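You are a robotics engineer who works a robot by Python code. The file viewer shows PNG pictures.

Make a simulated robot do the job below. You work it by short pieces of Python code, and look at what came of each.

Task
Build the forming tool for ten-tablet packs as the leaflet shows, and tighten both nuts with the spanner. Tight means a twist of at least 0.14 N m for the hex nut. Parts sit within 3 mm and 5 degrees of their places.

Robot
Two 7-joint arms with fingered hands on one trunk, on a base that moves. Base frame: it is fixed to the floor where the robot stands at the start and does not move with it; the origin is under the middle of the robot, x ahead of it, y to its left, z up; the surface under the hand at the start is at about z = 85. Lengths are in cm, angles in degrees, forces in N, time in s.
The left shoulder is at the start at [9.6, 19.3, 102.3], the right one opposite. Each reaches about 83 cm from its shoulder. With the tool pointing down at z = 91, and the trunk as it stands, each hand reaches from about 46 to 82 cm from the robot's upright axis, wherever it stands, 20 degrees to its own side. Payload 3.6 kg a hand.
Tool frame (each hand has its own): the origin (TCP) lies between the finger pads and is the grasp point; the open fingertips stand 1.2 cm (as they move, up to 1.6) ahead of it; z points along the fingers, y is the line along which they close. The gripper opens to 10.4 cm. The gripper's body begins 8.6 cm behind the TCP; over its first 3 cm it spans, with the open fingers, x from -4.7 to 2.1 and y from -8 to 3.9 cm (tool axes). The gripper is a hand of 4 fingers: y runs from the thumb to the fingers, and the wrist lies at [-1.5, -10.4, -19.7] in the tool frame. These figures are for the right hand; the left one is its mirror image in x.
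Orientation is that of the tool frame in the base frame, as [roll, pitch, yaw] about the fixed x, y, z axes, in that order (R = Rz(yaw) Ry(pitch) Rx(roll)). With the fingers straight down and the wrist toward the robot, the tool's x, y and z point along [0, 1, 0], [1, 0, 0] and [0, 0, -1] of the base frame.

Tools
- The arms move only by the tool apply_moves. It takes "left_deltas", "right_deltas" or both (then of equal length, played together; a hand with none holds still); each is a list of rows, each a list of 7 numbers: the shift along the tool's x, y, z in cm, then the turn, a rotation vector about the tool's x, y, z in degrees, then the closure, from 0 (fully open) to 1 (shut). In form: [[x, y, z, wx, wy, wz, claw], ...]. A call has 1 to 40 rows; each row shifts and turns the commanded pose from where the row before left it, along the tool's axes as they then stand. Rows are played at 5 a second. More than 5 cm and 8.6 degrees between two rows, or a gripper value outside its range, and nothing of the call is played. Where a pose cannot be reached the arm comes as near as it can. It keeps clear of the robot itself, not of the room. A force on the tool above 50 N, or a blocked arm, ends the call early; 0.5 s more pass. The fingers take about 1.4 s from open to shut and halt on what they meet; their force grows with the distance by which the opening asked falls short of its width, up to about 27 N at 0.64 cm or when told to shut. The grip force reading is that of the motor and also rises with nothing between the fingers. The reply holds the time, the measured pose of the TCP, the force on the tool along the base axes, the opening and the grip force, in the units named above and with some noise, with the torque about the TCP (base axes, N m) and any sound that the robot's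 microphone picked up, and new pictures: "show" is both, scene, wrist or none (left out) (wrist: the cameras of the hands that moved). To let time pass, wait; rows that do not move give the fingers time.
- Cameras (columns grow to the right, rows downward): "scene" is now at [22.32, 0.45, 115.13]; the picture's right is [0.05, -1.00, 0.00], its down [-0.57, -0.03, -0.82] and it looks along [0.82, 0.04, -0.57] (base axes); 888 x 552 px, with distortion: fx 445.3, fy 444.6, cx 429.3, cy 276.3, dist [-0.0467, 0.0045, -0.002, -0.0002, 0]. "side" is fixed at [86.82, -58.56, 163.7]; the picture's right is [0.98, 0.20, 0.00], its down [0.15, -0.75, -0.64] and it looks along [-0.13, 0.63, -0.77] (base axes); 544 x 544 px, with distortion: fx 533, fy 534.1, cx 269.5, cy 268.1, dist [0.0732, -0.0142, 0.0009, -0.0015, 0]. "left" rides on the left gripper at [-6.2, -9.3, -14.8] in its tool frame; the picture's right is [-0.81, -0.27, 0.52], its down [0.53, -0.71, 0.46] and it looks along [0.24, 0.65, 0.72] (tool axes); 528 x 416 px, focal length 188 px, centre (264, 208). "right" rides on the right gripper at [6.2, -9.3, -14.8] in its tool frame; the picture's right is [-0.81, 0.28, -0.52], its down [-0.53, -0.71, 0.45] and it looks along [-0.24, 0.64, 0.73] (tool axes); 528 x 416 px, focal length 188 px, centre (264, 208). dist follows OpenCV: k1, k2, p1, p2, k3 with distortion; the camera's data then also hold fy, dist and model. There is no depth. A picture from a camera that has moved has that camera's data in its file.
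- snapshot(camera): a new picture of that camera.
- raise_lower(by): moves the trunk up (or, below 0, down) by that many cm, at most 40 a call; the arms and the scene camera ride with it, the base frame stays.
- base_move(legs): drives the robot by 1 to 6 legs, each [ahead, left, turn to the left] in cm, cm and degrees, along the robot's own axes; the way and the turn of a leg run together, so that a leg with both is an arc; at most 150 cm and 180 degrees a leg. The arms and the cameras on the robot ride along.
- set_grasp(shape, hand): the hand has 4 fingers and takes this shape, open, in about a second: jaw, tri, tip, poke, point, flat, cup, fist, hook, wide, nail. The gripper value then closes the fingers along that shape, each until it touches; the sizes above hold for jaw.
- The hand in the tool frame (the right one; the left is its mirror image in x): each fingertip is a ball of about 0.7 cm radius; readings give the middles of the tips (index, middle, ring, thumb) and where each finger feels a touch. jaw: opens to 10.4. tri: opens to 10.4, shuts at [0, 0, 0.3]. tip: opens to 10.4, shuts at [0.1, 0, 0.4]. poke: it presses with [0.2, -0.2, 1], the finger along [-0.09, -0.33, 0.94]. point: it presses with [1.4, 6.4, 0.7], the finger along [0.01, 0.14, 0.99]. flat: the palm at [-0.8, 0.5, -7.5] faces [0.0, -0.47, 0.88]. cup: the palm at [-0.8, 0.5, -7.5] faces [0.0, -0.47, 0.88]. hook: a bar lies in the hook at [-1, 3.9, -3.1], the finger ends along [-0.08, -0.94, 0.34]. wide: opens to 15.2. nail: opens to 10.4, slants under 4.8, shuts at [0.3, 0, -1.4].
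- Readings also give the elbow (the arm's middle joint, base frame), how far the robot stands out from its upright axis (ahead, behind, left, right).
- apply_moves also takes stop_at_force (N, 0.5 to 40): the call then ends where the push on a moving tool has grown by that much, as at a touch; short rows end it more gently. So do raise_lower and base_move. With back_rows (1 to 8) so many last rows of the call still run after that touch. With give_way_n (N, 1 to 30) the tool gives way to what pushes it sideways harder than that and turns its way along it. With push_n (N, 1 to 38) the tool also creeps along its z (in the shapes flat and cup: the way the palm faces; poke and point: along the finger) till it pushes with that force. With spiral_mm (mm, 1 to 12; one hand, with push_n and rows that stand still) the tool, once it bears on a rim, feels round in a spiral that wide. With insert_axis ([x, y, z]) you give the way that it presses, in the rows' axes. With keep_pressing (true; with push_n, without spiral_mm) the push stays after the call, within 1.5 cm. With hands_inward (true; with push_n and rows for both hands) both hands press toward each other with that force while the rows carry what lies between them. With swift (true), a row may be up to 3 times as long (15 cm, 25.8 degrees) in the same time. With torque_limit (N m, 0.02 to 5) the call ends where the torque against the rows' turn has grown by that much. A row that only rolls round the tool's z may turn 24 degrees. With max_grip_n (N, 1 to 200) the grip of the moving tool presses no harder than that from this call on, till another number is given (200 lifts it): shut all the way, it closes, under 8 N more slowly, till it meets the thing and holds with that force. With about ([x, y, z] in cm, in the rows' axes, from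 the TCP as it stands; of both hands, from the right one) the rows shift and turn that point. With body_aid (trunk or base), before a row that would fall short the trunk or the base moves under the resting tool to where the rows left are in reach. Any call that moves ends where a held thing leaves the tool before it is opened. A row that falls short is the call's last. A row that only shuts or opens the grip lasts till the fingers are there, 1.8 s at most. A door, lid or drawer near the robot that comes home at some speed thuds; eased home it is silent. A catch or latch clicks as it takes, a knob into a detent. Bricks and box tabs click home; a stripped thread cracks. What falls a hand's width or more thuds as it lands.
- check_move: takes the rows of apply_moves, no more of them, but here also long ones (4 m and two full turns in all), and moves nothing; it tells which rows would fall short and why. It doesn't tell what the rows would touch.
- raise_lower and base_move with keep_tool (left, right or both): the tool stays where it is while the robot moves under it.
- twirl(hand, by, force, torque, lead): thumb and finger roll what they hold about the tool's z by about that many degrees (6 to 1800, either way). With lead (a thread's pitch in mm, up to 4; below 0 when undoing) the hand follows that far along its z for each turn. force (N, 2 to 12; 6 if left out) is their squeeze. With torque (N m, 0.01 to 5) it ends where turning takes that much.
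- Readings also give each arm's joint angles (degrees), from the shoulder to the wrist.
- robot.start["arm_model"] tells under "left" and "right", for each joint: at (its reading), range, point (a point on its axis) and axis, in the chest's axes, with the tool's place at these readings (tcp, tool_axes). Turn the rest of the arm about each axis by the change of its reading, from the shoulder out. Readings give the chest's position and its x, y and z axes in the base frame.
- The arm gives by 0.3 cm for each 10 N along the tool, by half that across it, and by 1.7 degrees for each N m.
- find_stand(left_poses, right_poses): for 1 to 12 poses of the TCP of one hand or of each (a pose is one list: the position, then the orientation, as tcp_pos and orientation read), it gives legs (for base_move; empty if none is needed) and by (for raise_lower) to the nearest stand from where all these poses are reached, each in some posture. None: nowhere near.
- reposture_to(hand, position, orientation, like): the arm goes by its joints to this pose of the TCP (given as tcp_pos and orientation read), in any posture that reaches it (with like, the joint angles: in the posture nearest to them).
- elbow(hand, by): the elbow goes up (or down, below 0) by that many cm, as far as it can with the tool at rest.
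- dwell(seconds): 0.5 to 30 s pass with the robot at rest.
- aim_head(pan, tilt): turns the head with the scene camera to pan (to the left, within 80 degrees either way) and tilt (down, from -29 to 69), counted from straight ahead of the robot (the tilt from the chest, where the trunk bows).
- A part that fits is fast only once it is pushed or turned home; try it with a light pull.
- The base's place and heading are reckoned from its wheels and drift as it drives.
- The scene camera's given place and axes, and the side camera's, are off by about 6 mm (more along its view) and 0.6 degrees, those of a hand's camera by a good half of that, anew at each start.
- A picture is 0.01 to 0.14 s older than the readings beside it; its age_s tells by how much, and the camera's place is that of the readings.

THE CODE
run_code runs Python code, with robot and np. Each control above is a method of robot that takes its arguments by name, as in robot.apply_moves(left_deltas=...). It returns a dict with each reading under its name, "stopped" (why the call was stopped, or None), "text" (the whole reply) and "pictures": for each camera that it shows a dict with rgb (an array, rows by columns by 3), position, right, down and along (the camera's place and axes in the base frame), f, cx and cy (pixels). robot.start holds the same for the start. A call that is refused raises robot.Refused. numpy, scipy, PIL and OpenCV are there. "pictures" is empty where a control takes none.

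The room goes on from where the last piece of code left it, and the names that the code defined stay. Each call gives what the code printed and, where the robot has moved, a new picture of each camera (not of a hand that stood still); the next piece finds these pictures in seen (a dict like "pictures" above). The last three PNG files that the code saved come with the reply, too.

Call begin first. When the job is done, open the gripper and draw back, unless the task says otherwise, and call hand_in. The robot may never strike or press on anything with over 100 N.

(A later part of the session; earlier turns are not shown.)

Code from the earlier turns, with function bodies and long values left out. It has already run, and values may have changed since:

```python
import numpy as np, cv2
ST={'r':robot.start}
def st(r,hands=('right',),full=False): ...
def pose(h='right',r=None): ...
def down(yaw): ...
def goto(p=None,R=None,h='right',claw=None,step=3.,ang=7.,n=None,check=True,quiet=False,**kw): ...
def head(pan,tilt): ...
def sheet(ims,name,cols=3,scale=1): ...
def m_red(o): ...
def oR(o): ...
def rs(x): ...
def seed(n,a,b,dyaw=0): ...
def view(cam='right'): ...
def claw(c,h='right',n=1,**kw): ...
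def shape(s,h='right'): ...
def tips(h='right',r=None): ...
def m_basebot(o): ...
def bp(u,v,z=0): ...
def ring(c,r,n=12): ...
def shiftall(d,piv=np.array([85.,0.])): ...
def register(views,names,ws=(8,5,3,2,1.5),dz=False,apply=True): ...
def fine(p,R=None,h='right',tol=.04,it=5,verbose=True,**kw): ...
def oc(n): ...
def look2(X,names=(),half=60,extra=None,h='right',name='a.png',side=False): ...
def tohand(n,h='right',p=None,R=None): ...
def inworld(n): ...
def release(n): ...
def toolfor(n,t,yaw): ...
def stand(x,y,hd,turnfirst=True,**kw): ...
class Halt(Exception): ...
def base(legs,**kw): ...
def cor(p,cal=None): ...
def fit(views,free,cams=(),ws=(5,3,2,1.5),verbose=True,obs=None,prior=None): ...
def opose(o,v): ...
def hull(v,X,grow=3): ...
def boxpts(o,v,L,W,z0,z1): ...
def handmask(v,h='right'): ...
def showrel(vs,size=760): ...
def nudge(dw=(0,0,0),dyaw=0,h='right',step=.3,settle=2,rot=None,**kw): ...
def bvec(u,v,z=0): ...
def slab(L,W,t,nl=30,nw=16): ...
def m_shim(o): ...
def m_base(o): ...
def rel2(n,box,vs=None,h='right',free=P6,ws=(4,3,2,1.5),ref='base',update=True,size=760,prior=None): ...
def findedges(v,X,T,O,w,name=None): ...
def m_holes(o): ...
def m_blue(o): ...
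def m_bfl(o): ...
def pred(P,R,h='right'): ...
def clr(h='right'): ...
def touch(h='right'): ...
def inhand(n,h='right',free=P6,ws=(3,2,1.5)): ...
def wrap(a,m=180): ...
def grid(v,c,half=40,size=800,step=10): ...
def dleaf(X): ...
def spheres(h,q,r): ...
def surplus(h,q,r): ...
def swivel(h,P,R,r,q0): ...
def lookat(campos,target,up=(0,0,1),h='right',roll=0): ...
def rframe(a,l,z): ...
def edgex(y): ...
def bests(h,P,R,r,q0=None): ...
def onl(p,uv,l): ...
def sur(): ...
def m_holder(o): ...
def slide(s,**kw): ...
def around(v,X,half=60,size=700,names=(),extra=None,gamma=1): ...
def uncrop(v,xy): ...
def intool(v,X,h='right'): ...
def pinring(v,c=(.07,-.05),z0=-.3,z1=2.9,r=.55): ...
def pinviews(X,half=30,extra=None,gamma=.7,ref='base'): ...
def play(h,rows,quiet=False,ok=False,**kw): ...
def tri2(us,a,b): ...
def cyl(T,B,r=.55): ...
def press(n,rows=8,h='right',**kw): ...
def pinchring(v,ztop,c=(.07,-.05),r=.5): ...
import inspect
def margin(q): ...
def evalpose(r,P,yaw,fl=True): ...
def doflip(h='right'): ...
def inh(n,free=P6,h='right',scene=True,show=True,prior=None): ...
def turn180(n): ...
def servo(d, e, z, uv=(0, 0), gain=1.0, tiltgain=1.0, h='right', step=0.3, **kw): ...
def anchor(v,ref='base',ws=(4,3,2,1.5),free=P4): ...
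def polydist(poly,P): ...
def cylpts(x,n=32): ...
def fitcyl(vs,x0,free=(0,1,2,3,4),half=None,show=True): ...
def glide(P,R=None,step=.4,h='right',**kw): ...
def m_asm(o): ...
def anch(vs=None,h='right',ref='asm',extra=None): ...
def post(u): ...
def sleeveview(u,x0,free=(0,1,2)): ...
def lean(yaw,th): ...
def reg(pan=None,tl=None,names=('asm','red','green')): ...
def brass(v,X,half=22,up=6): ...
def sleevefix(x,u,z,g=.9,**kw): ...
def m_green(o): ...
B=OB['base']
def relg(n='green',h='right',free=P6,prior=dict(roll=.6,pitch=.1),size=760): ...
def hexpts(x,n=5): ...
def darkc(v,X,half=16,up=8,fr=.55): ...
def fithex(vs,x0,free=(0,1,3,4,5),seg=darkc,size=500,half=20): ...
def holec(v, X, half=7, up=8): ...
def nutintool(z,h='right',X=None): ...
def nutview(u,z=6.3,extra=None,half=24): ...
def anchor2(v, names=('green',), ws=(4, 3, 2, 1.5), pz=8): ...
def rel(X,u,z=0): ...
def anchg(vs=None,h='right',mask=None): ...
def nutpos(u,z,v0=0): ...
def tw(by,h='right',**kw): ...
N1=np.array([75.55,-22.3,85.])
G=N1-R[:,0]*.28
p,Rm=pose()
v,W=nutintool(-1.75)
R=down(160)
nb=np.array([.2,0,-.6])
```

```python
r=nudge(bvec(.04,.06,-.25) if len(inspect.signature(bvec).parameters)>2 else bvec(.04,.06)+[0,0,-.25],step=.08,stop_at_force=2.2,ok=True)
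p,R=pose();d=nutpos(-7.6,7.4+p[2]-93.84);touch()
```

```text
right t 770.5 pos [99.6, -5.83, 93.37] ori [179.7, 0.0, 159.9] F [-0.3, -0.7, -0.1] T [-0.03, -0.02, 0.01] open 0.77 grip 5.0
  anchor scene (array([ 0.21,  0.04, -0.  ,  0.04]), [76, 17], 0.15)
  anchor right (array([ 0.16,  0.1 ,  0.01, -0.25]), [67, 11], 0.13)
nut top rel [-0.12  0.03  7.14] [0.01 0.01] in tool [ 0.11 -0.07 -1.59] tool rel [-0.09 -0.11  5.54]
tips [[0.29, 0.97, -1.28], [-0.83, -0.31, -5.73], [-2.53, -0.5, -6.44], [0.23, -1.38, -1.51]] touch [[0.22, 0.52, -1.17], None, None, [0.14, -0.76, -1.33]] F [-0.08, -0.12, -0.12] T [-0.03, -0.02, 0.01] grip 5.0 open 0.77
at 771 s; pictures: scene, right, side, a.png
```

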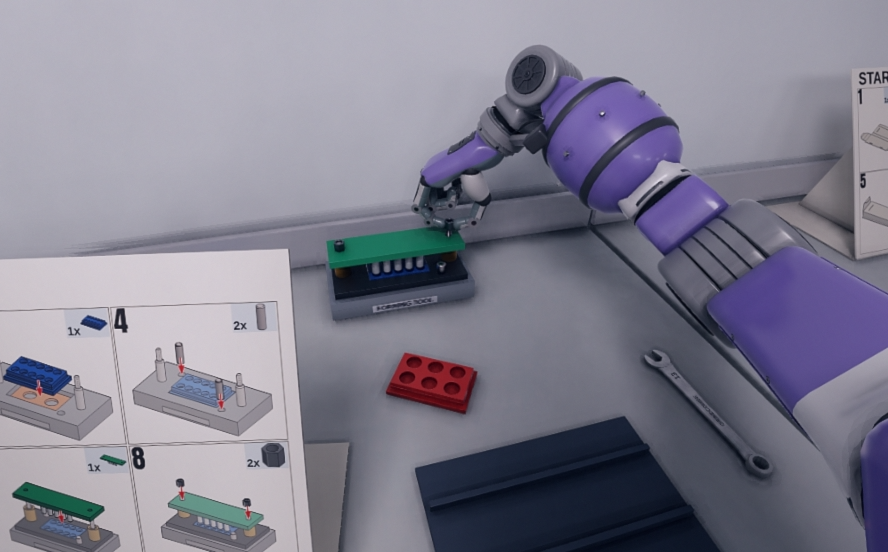

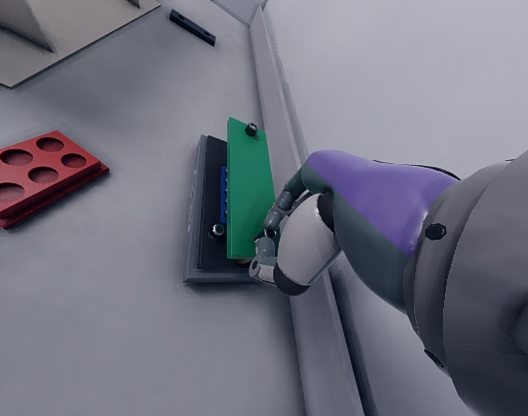

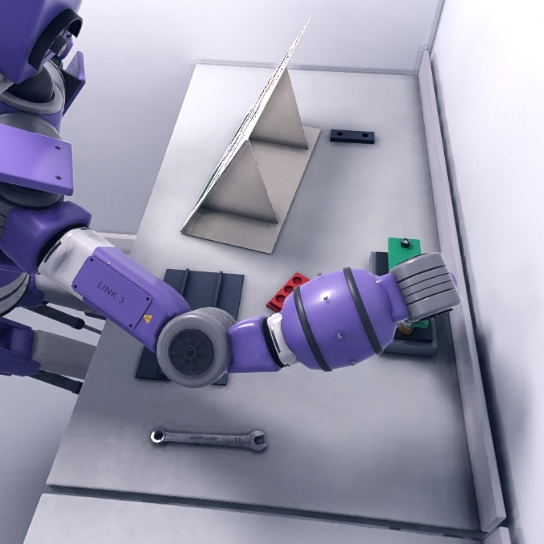

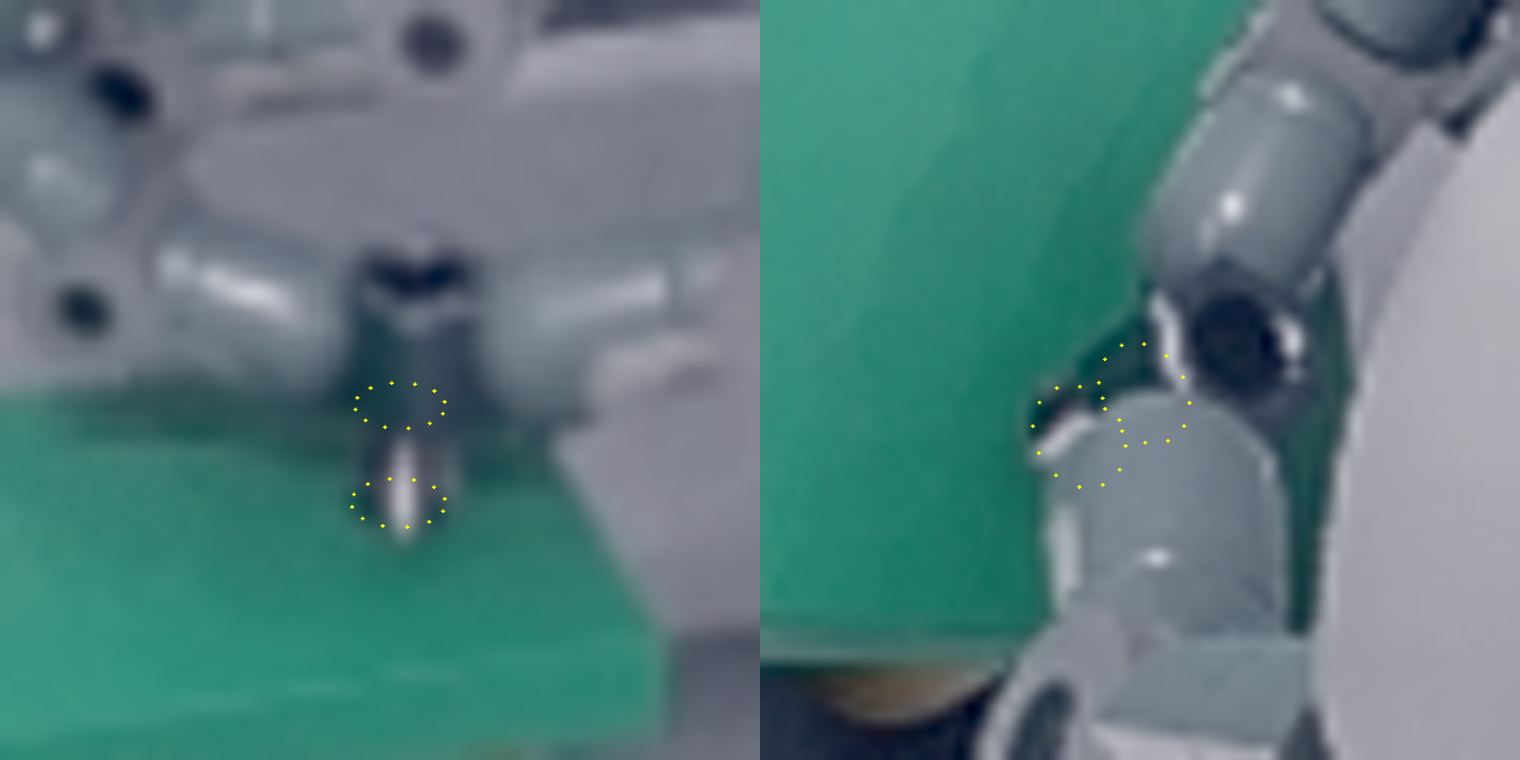

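```python
r=nudge(oR(B)@[.05,0,-.8],step=.08,stop_at_force=2,ok=True)
r=press(2,rows=5)
p,R=pose();d=nutpos(-7.6,6.6);touch()
```

```text
STOPPED: stopped in row 10 (right hand): the force on the tool changed by as much as was asked; the commanded pose now lies on the row's line, as far along as the tool got
right t 773.1 pos [99.48, -5.88, 92.83] ori [179.7, 0.0, 159.9] F [0.0, -0.9, 0.0] T [0.03, -0.01, 0.0] open 0.77 grip 5.3
right t 774.2 pos [99.46, -5.86, 92.78] ori [179.7, 0.0, 159.9] F [1.0, 0.2, 2.3] T [0.02, 0.02, -0.01] open 0.81 grip 5.3
tips [[0.35, 1.05, -1.4], [-0.83, -0.31, -5.73], [-2.53, -0.5, -6.44], [0.32, -1.36, -1.54]] touch [[0.11, 0.48, -0.98], None, None, [0.3, -0.87, -1.45]] F [2.2, -0.08, 1.47] T [0.02, 0.02, -0.01] grip 5.3 open 0.81
  anchor scene (array([ 0.21,  0.05, -0.  ,  0.08]), [72, 17], 0.15)
  anchor right (array([-0.15,  0.14, -0.01, -0.11]), [67, 19], 0.28)
nut top rel [-0.08 -0.1   6.49] [0. 0.] in tool [ 0.18  0.03 -1.52] tool rel [-0.18 -0.25  4.97]
tips [[0.35, 1.05, -1.4], [-0.83, -0.31, -5.73], [-2.53, -0.5, -6.44], [0.32, -1.36, -1.54]] touch [[0.11, 0.48, -0.98], None, None, [0.3, -0.87, -1.45]] F [2.2, -0.08, 1.47] T [0.02, 0.02, -0.01] grip 5.3 open 0.81
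at 774 s; pictures: scene, right, side, a.png
```

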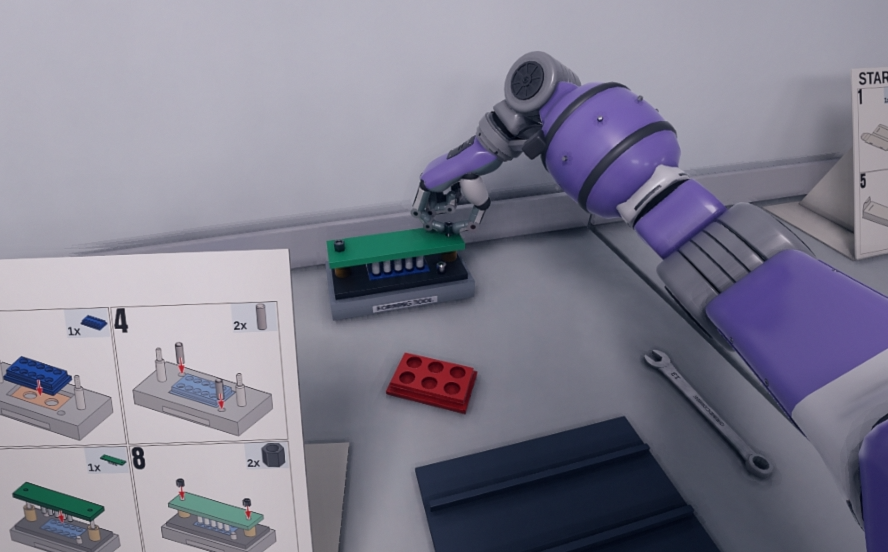

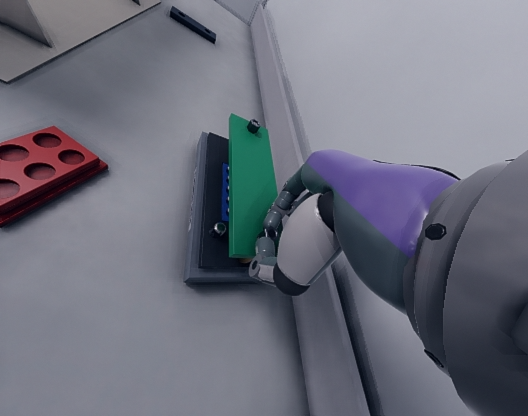

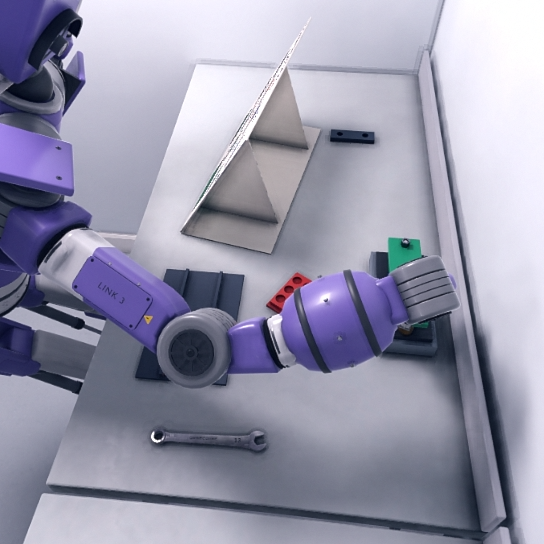

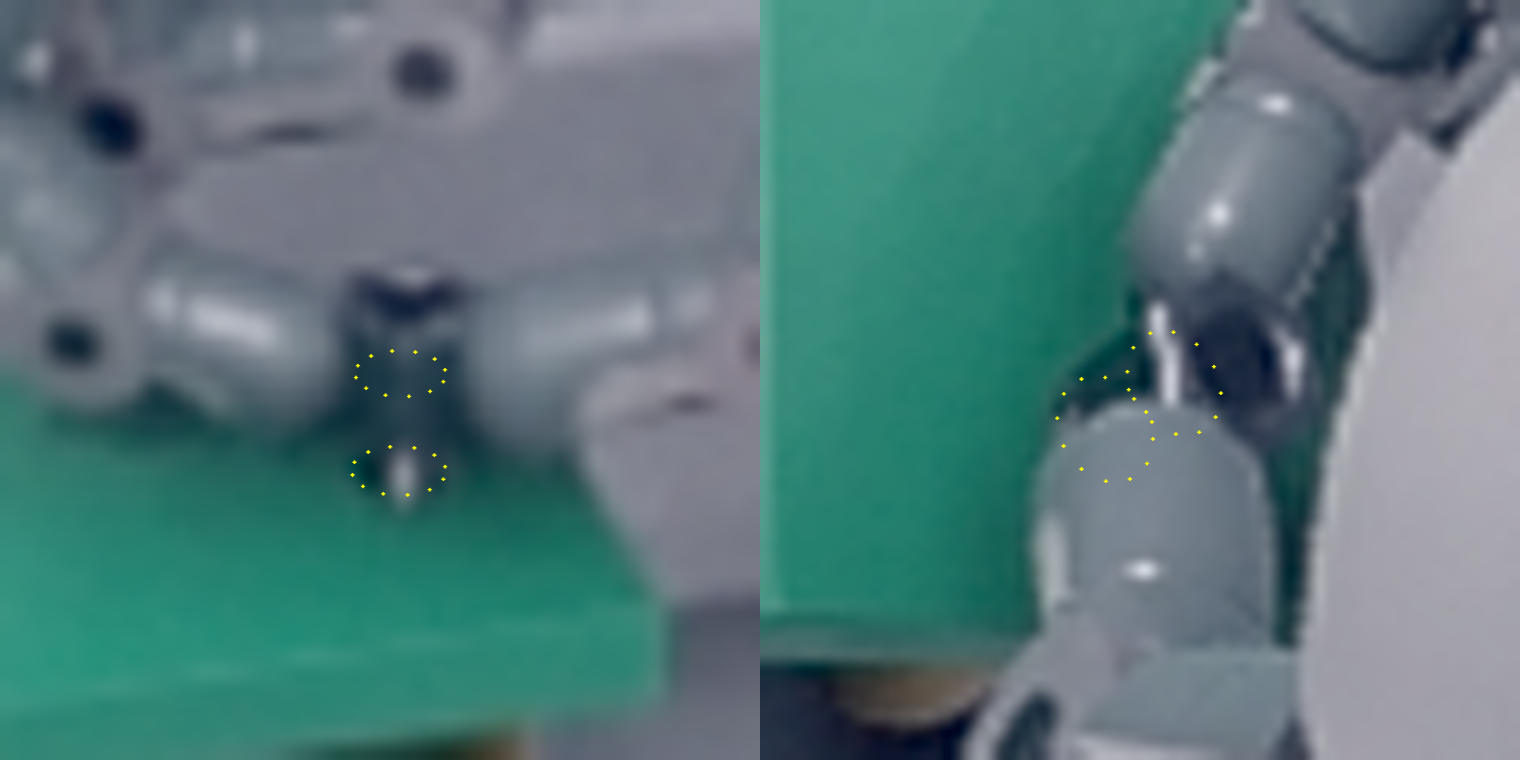

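```python
nudge([.08,0,-.02],step=.05,settle=3);touch()
r=tw(180,lead=1.5,force=5)
p,R=pose();d=nutpos(-7.6,6.45)
```

```text
right t 775.3 pos [99.5, -5.76, 92.79] ori [179.7, 0.0, 159.9] F [0.4, 0.0, 2.5] T [0.0, -0.02, 0.04] open 0.81 grip 4.9
tips [[0.35, 1.05, -1.4], [-0.83, -0.31, -5.73], [-2.53, -0.5, -6.44], [0.32, -1.36, -1.54]] touch [[0.13, 0.5, -1.06], None, None, [0.35, -0.76, -1.5]] F [1.31, 0.2, 2.04] T [0.0, -0.02, 0.04] grip 4.9 open 0.81
right t 788.0 pos [99.48, -5.8, 92.61] ori [179.7, 0.0, 159.9] F [0.1, 0.2, 0.2] T [0.0, 0.01, -0.05] open 1.44 grip 0.0
['fingers rolled: 178.0', 'strokes: 6']
tips [[0.93, 1.39, -1.34], [-0.89, -0.28, -4.86], [-2.5, -0.58, -5.65], [-0.32, -1.54, -1.48]] touch [None, None, None, [0.08, -0.9, -1.49]] F None T [0.0, 0.01, -0.05] grip 0.0 open 1.44
  anchor scene (array([ 0.21,  0.05, -0.  ,  0.11]), [72, 18], 0.13)
  anchor right (array([-0.09,  0.12,  0.01, -0.03]), [67, 19], 0.25)
nut top rel [-0.11 -0.07  6.44] [0.01 0.01] in tool [ 0.11 -0.06 -1.66] tool rel [-0.1  -0.21  4.78]
at 788 s; pictures: scene, right, side, a.png
```

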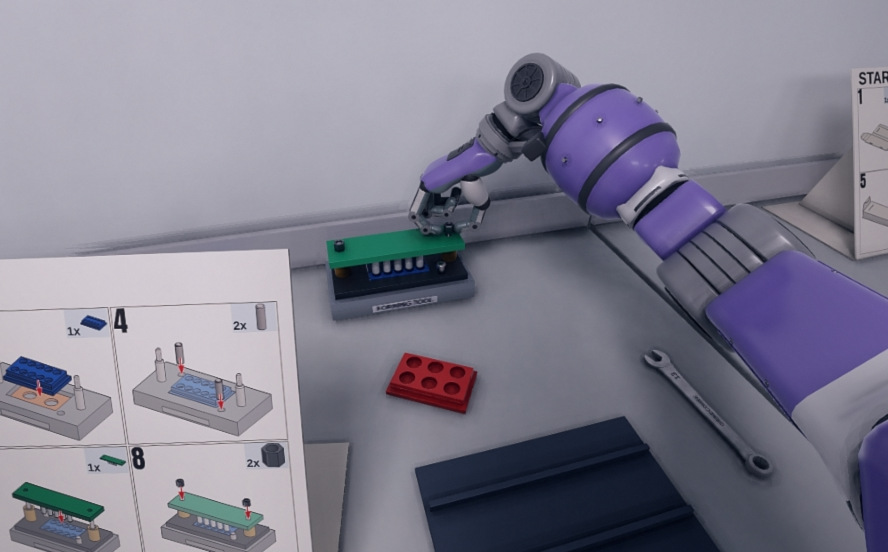

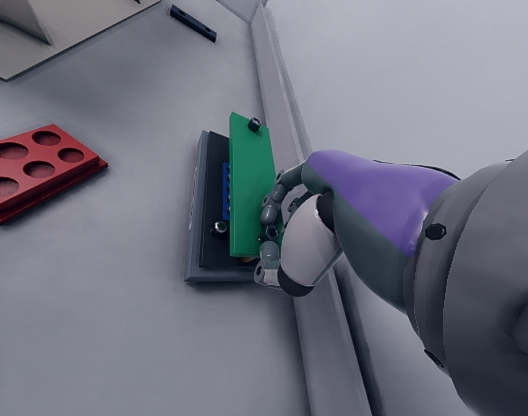

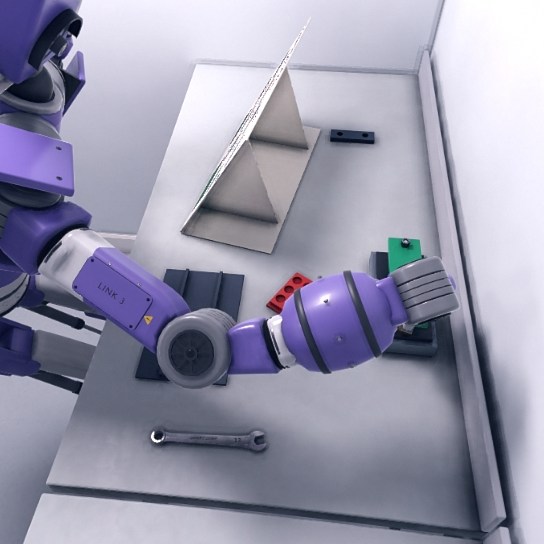

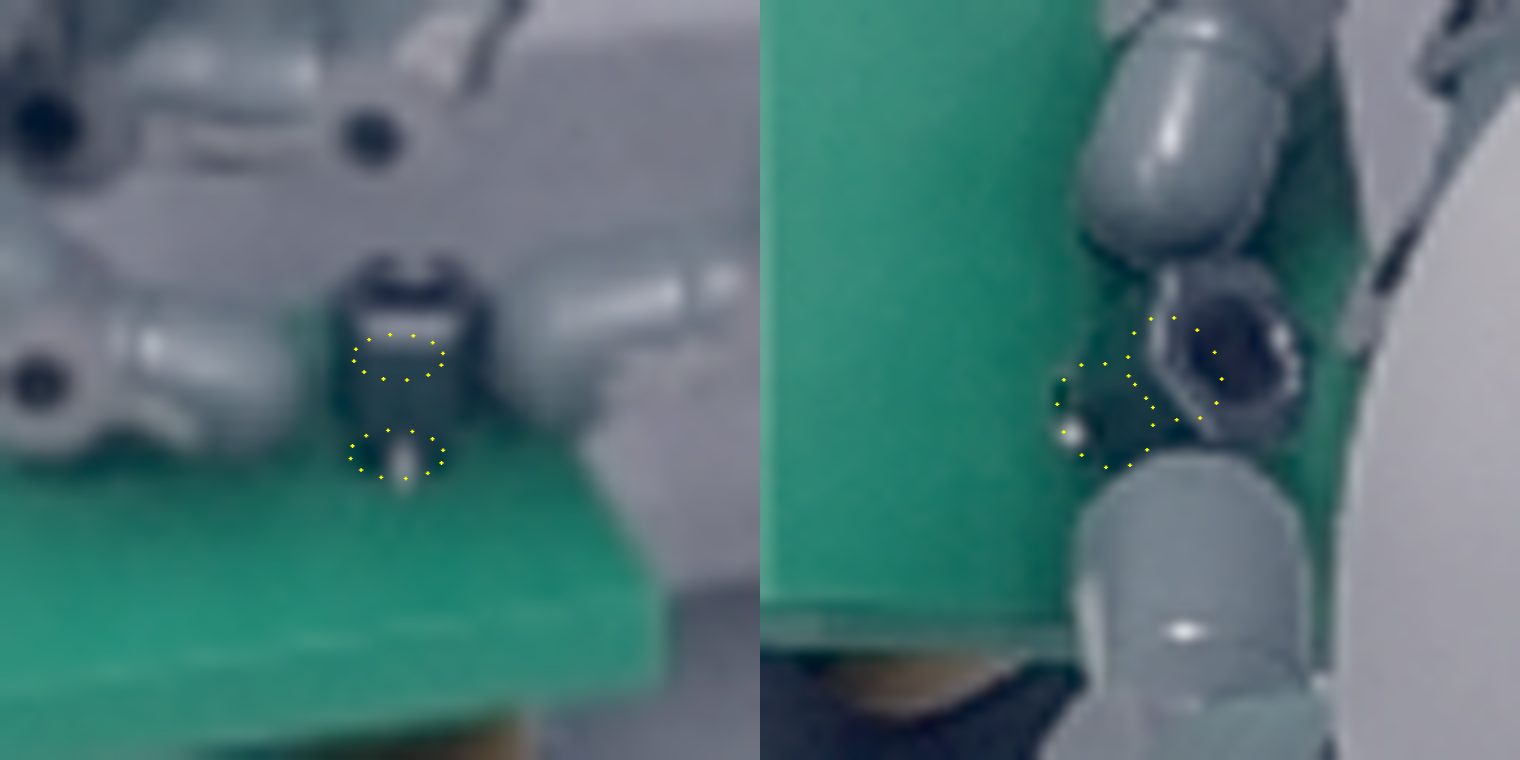

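```python
claw(.8,n=2);nudge([.12,-.04,-.05],step=.05)
r=tw(720,lead=1.5,force=4.5)
p,R=pose();d=nutpos(-7.6,6.15)
```

```text
right t 788.6 pos [99.48, -5.79, 92.62] ori [179.7, 0.0, 159.9] F [0.1, -0.1, 0.5] T [0.04, 0.01, 0.01] open 2.06 grip 0.1
right t 789.7 pos [99.63, -5.78, 92.6] ori [179.7, 0.0, 159.9] F [0.2, -0.1, -0.8] T [0.01, 0.02, 0.02] open 2.05 grip 0.0
right t 833.9 pos [99.65, -5.86, 92.39] ori [179.7, 0.0, 159.9] F [0.0, 0.1, 0.3] T [0.0, -0.02, -0.01] open 1.62 grip 0.1
['fingers rolled: 719.0', 'strokes: 21']
tips [[0.87, 1.47, -1.38], [-0.91, -0.29, -4.92], [-2.45, -0.59, -5.61], [-0.23, -1.4, -1.54]] touch None F [0.11, 0.11, -0.07] T [0.0, -0.02, -0.01] grip 0.1 open 1.62
  anchor scene (array([ 0.23,  0.04, -0.01,  0.21]), [70, 17], 0.12)
  anchor right (array([0.06, 0.13, 0.  , 0.09]), [68, 17], 0.28)
nut top rel [ 0.16 -0.43  5.53] [0.19 0.19] in tool [-0.06  0.4  -0.96] tool rel [-0.17 -0.2   4.57]
at 834 s; pictures: scene, side, a.png
```

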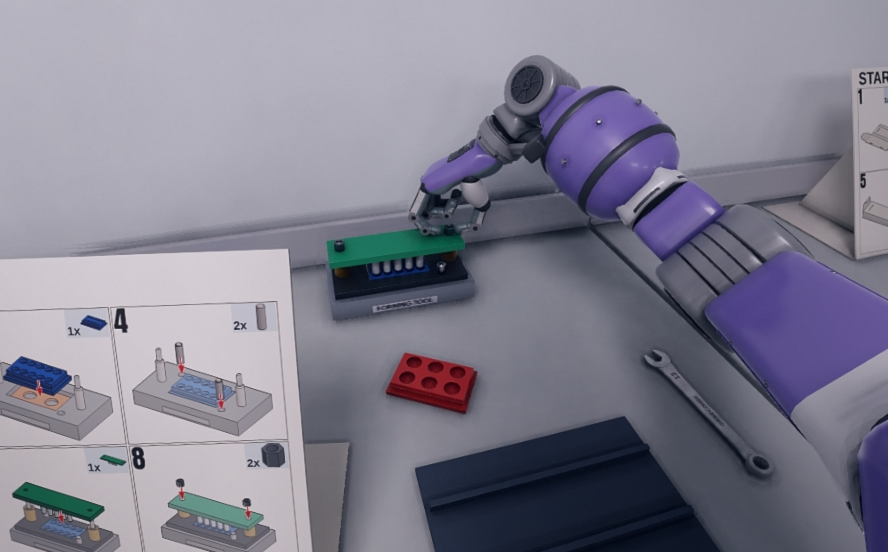

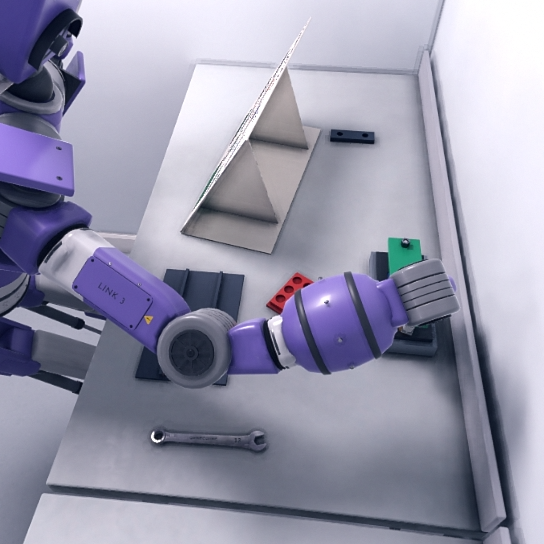

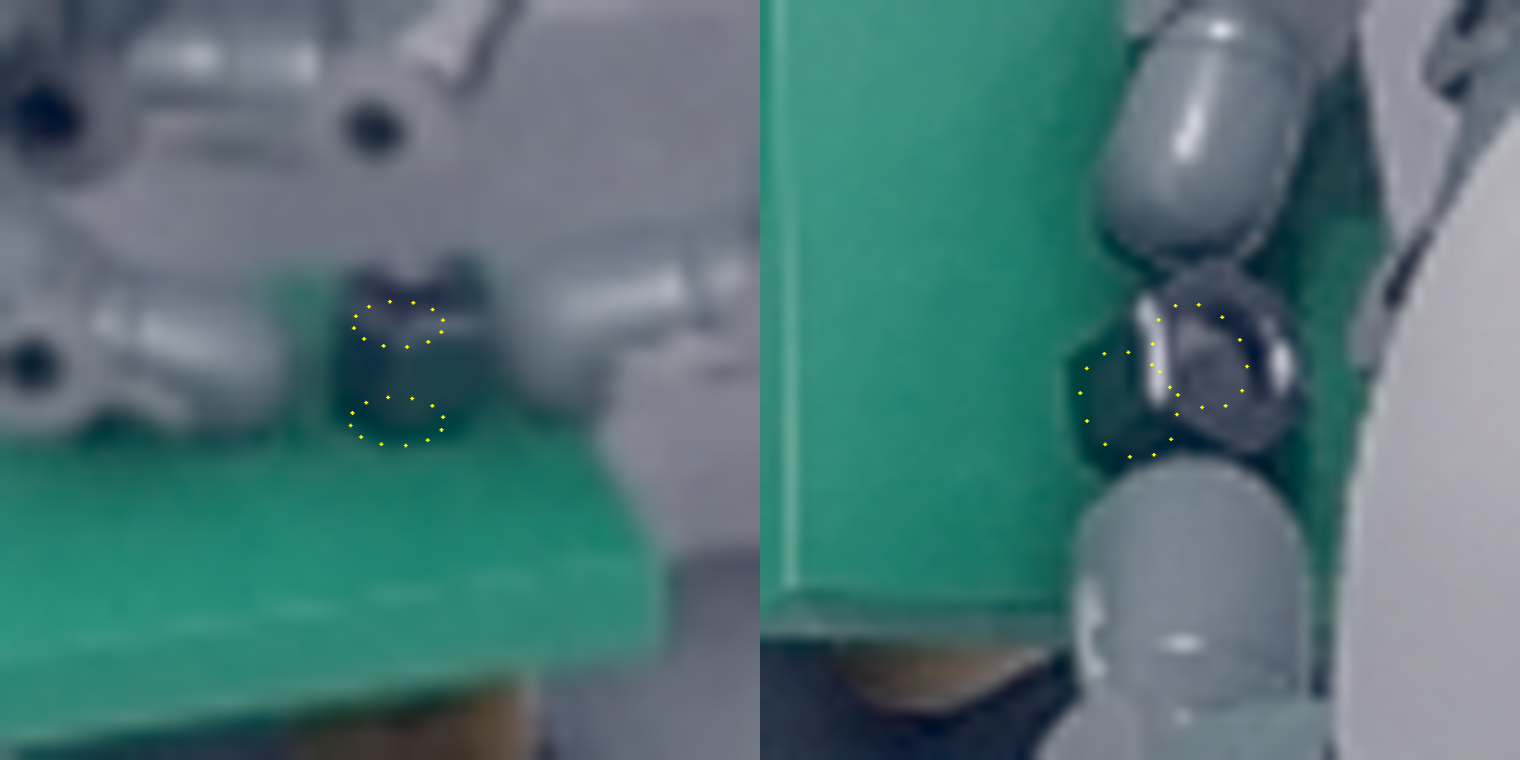

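```python
r=tw(500,lead=1.25,force=4)
p,R=pose();us=nutview(-7.6,5.4)
```

```text
STOPPED: it turns too hard, or the strokes slip, at about 0.11 N m
right t 841.1 pos [99.32, -6.04, 92.28] ori [179.6, -0.8, 160.2] F [-6.9, -2.8, 0.7] T [0.26, 0.12, 0.07] open 1.24 grip 0.1
['fingers rolled: 72.0', 'strokes: 2', 'stopped: it turns too hard, or the strokes slip, at about 0.11 N m']
tips [[0.45, 1.0, -1.39], [-0.86, -0.36, -4.8], [-2.51, -0.7, -5.62], [0.39, -1.64, -1.52]] touch [[0.45, 0.89, -0.82], None, None, None] F [0.45, 0.35, 0.48] T [0.26, 0.12, 0.07] grip 0.1 open 1.24
  anchor scene (array([ 0.23,  0.06, -0.01,  0.39]), [71, 18], 0.16)
  anchor right (array([ 0.03,  0.09, -0.  ,  0.18]), [65, 17], 0.2)
at 841 s; pictures: scene, right, side, a.png
```

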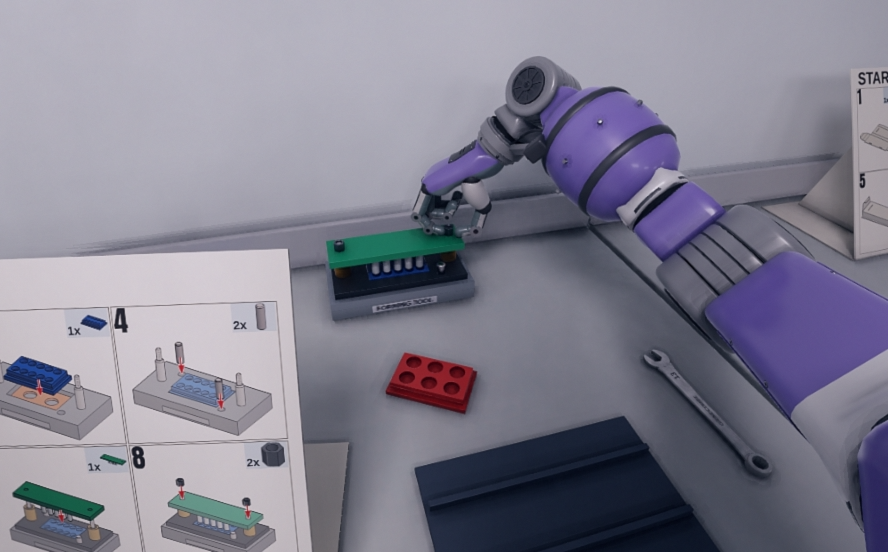

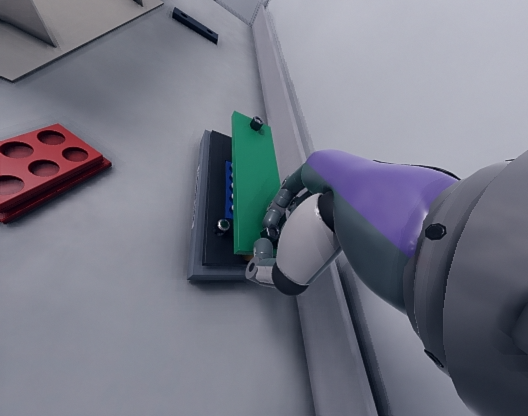

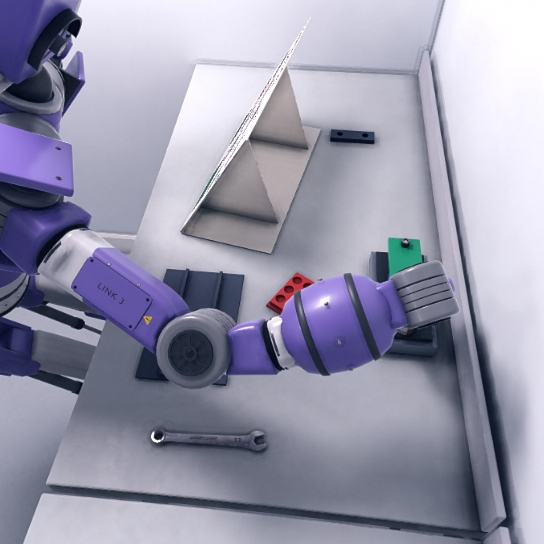

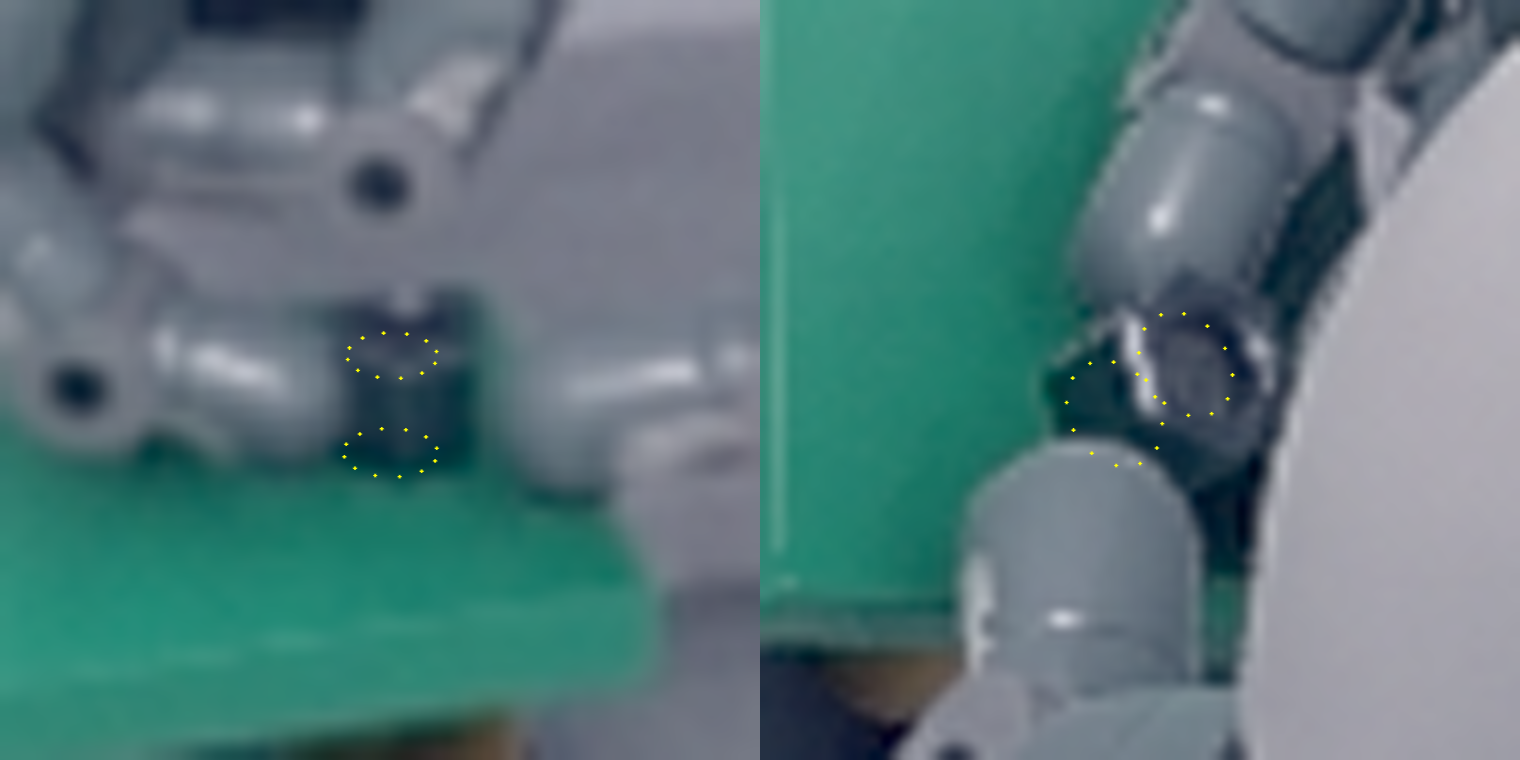

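```python
r=robot.dwell(seconds=1.0);ST['r']=r;st(r,('right',));touch()
p,R=pose();print('F tool',R.T@np.array(r['right_mean force']))
```

```text
right t 842.1 pos [99.12, -6.27, 92.23] ori [179.7, -0.8, 160.4] F [-10.8, -5.6, -1.1] T [0.34, 0.32, 0.23] open 1.72 grip 0.0
tips [[0.43, 1.39, -1.41], [-0.94, -0.38, -4.65], [-2.51, -0.7, -5.62], [0.22, -1.63, -1.51]] touch [[0.21, 1.16, -0.79], None, None, [-0.09, -1.31, -0.91]] F [-9.38, -5.35, -0.74] T [0.34, 0.32, 0.23] grip 0.0 open 1.72
F tool [ 7.03 -8.19  0.8 ]
at 842 s; pictures: scene, right, side
```

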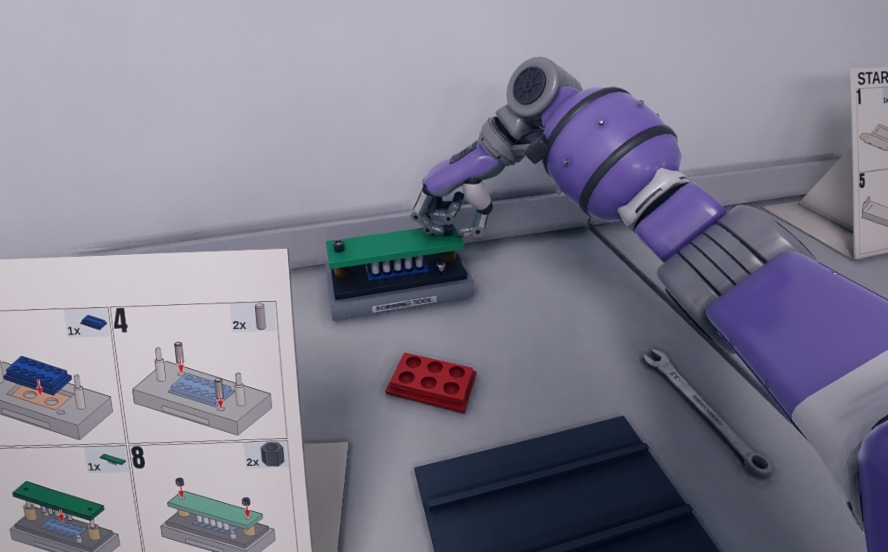

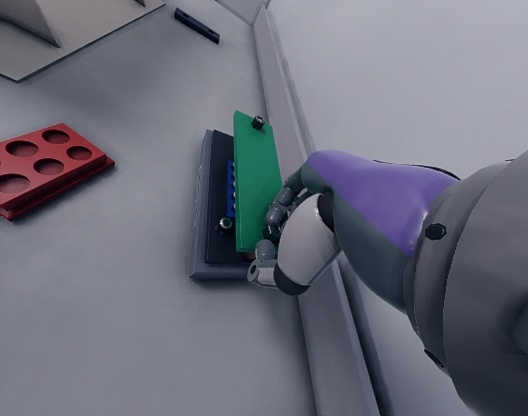

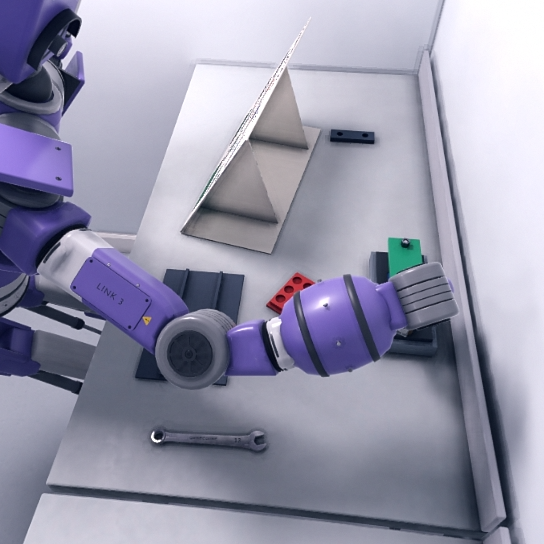

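```python
claw(1,n=3,max_grip_n=4,ok=True);touch()
p,R=pose();print('F tool',R.T@np.array(ST['r']['right_mean force']))
us=nutview(-7.6,5.3,half=18)
```

```text
right t 843.2 pos [99.38, -5.86, 92.3] ori [179.5, -0.9, 160.3] F [-7.1, -1.1, 0.1] T [0.32, 0.25, 0.02] open 0.97 grip 3.7
tips [[0.4, 1.14, -1.42], [-0.96, -0.36, -4.92], [-2.5, -0.68, -5.77], [0.14, -1.38, -1.54]] touch [[0.28, 0.78, -0.78], None, None, [0.33, -0.74, -1.47]] F [-9.38, -4.19, -0.19] T [0.32, 0.25, 0.02] grip 3.7 open 0.97
F tool [ 7.41 -7.11  0.24]
  anchor scene (array([ 0.22,  0.04, -0.01,  0.29]), [69, 17], 0.14)
  anchor right (array([ 0.06,  0.16, -0.  ,  0.18]), [63, 17], 0.21)
at 843 s; pictures: scene, right, side, a.png
```

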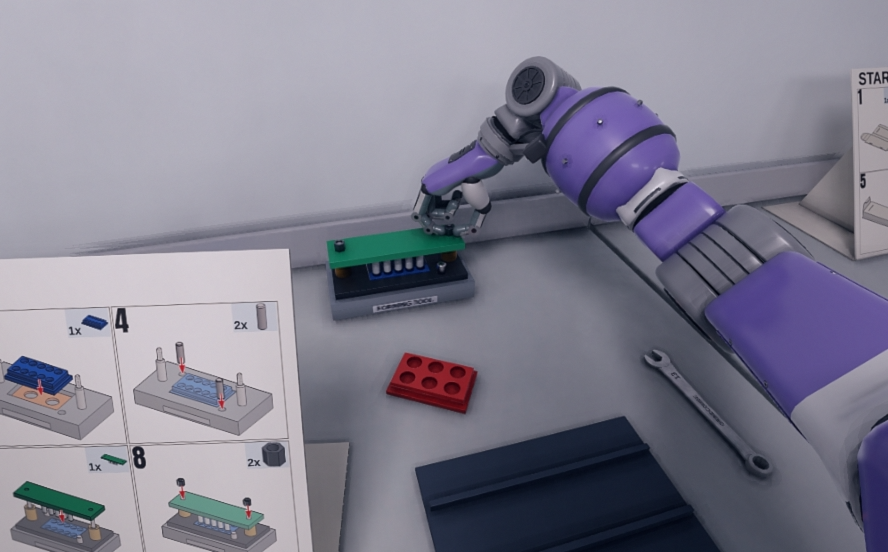

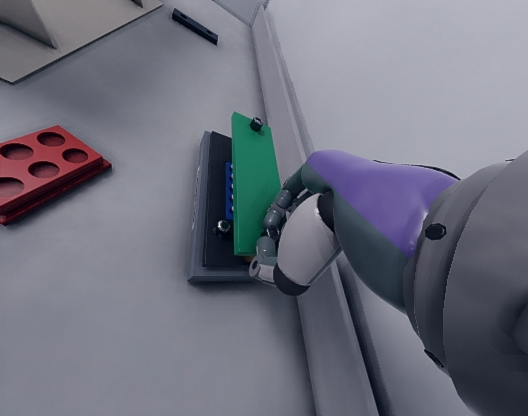

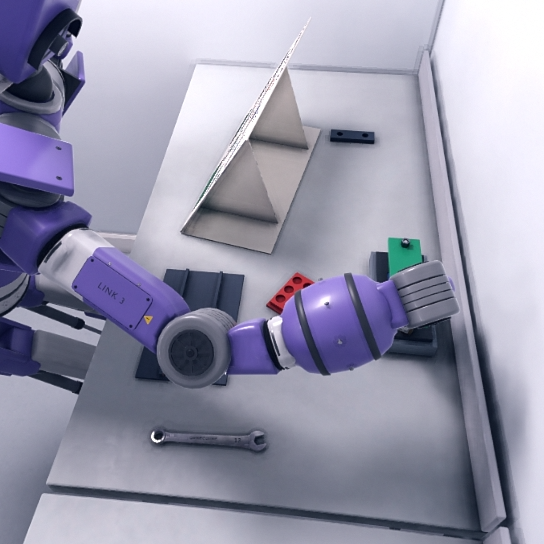

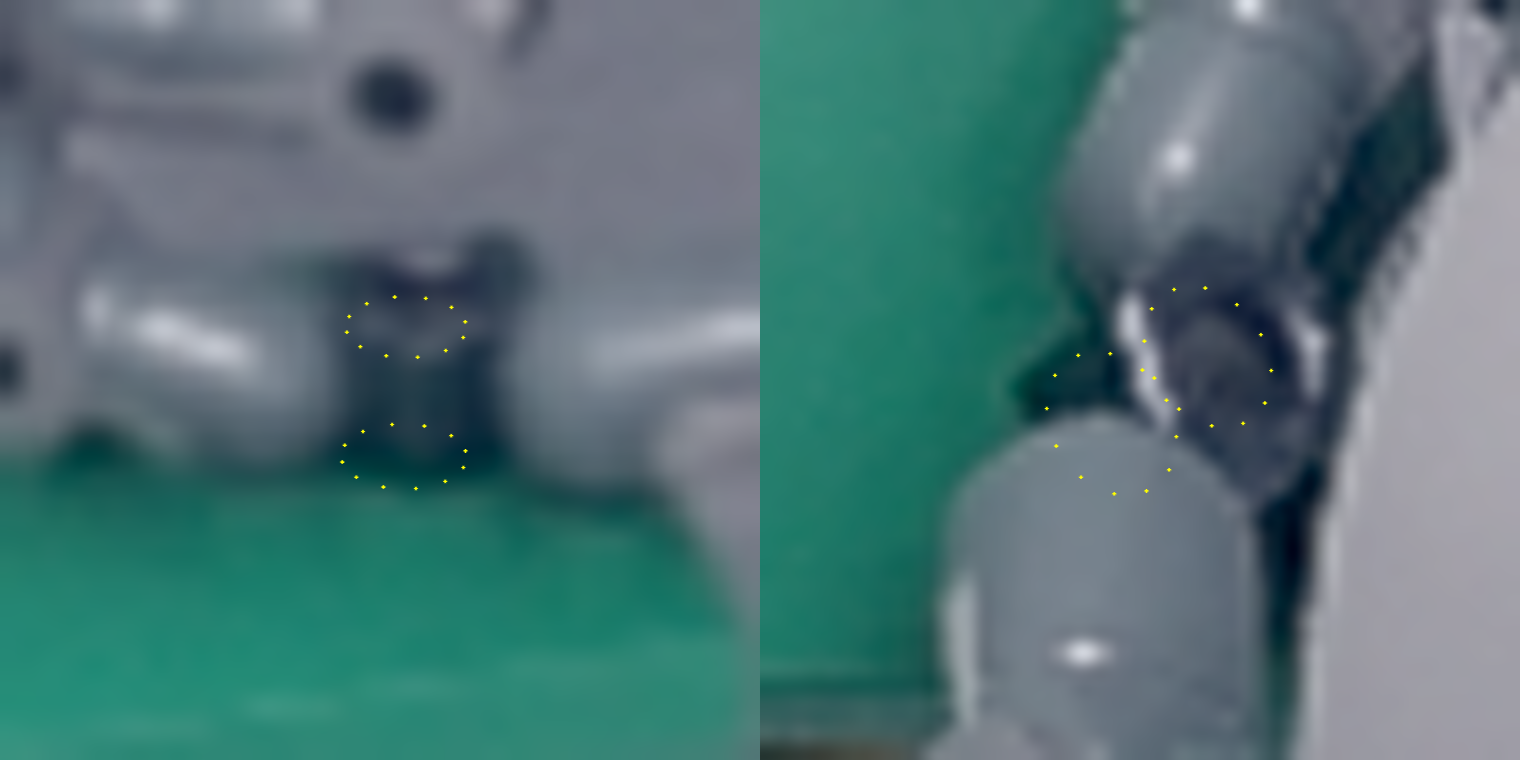

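```python
claw(1,n=2,max_grip_n=8,ok=True);touch()
for k in range(3):
    r=play('right',[[0,0,0,0,0,-2.,1]]*4+[[0,0,0,0,0,0,1]]*2,about=[.1,0,0],ok=True);touch()
    p,R=pose();print('F tool',R.T@np.array(r['right_mean force']))
    if r['stopped']: break
sur()
us=nutview(-7.6,5.3,half=18)
```

```text
right t 844.1 pos [99.36, -5.82, 92.35] ori [179.4, -1.0, 160.4] F [-7.8, -0.5, 0.2] T [0.36, 0.39, 0.13] open 0.77 grip 8.1
tips [[0.37, 0.94, -1.34], [-0.91, -0.26, -5.67], [-2.48, -0.52, -6.46], [0.2, -1.28, -1.44]] touch [[0.35, 0.74, -0.71], None, None, [0.25, -0.78, -1.46]] F [-6.84, -0.64, -0.22] T [0.36, 0.39, 0.13] grip 8.1 open 0.77
right t 845.4 pos [99.45, -5.83, 92.38] ori [179.4, -1.3, 167.5] F [-6.8, 1.5, 0.0] T [0.3, 0.36, -0.16] open 0.75 grip 7.9
tips [[0.27, 1.08, -1.36], [-0.84, -0.24, -5.85], [-2.47, -0.38, -6.58], [0.26, -1.3, -1.48]] touch [[0.3, 0.69, -0.67], None, None, [0.2, -0.72, -1.42]] F [-7.15, 0.97, 0.46] T [0.3, 0.36, -0.16] grip 7.9 open 0.75
F tool [ 7.2 -0.6 -0.3]
right t 846.9 pos [99.5, -5.84, 92.38] ori [179.4, -1.0, 175.5] F [-5.3, 0.3, -0.6] T [0.24, 0.38, -0.22] open 0.79 grip 8.5
tips [[0.27, 1.08, -1.36], [-0.84, -0.24, -5.85], [-2.47, -0.38, -6.58], [0.26, -1.3, -1.48]] touch [[0.32, 0.75, -0.69], None, None, [0.2, -0.58, -1.37]] F [-4.62, 0.01, 0.35] T [0.24, 0.38, -0.22] grip 8.5 open 0.79
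F tool [ 4.61 -0.35 -0.27]
right t 848.2 pos [99.41, -5.86, 92.37] ori [179.9, -0.1, -176.1] F [-3.9, 2.5, -0.2] T [-0.01, -0.02, 0.0] open 0.88 grip 7.7
tips [[0.34, 1.09, -1.46], [-0.84, -0.24, -5.85], [-2.47, -0.38, -6.58], [0.26, -1.3, -1.48]] touch [[0.16, 0.72, -1.07], None, None, [0.22, -0.72, -1.3]] F [-3.78, 1.83, -0.06] T [-0.01, -0.02, 0.0] grip 7.7 open 0.88
F tool [3.65 2.08 0.07]
q [102.9, 39.3, -32.5, 36.4, 81.1, -96.9, -77.5] elbow [73.47, -18.69, 107.79] surplus [20.87 80.96  4.66 11.64] chest [33.24, 3.8, 114.08]
  anchor scene (array([ 0.21,  0.05, -0.01,  0.18]), [69, 17], 0.14)
  anchor right (array([ 0.02,  0.19,  0.01, -0.15]), [46, 2], 0.1)
at 848 s; pictures: scene, right, side, a.png
```

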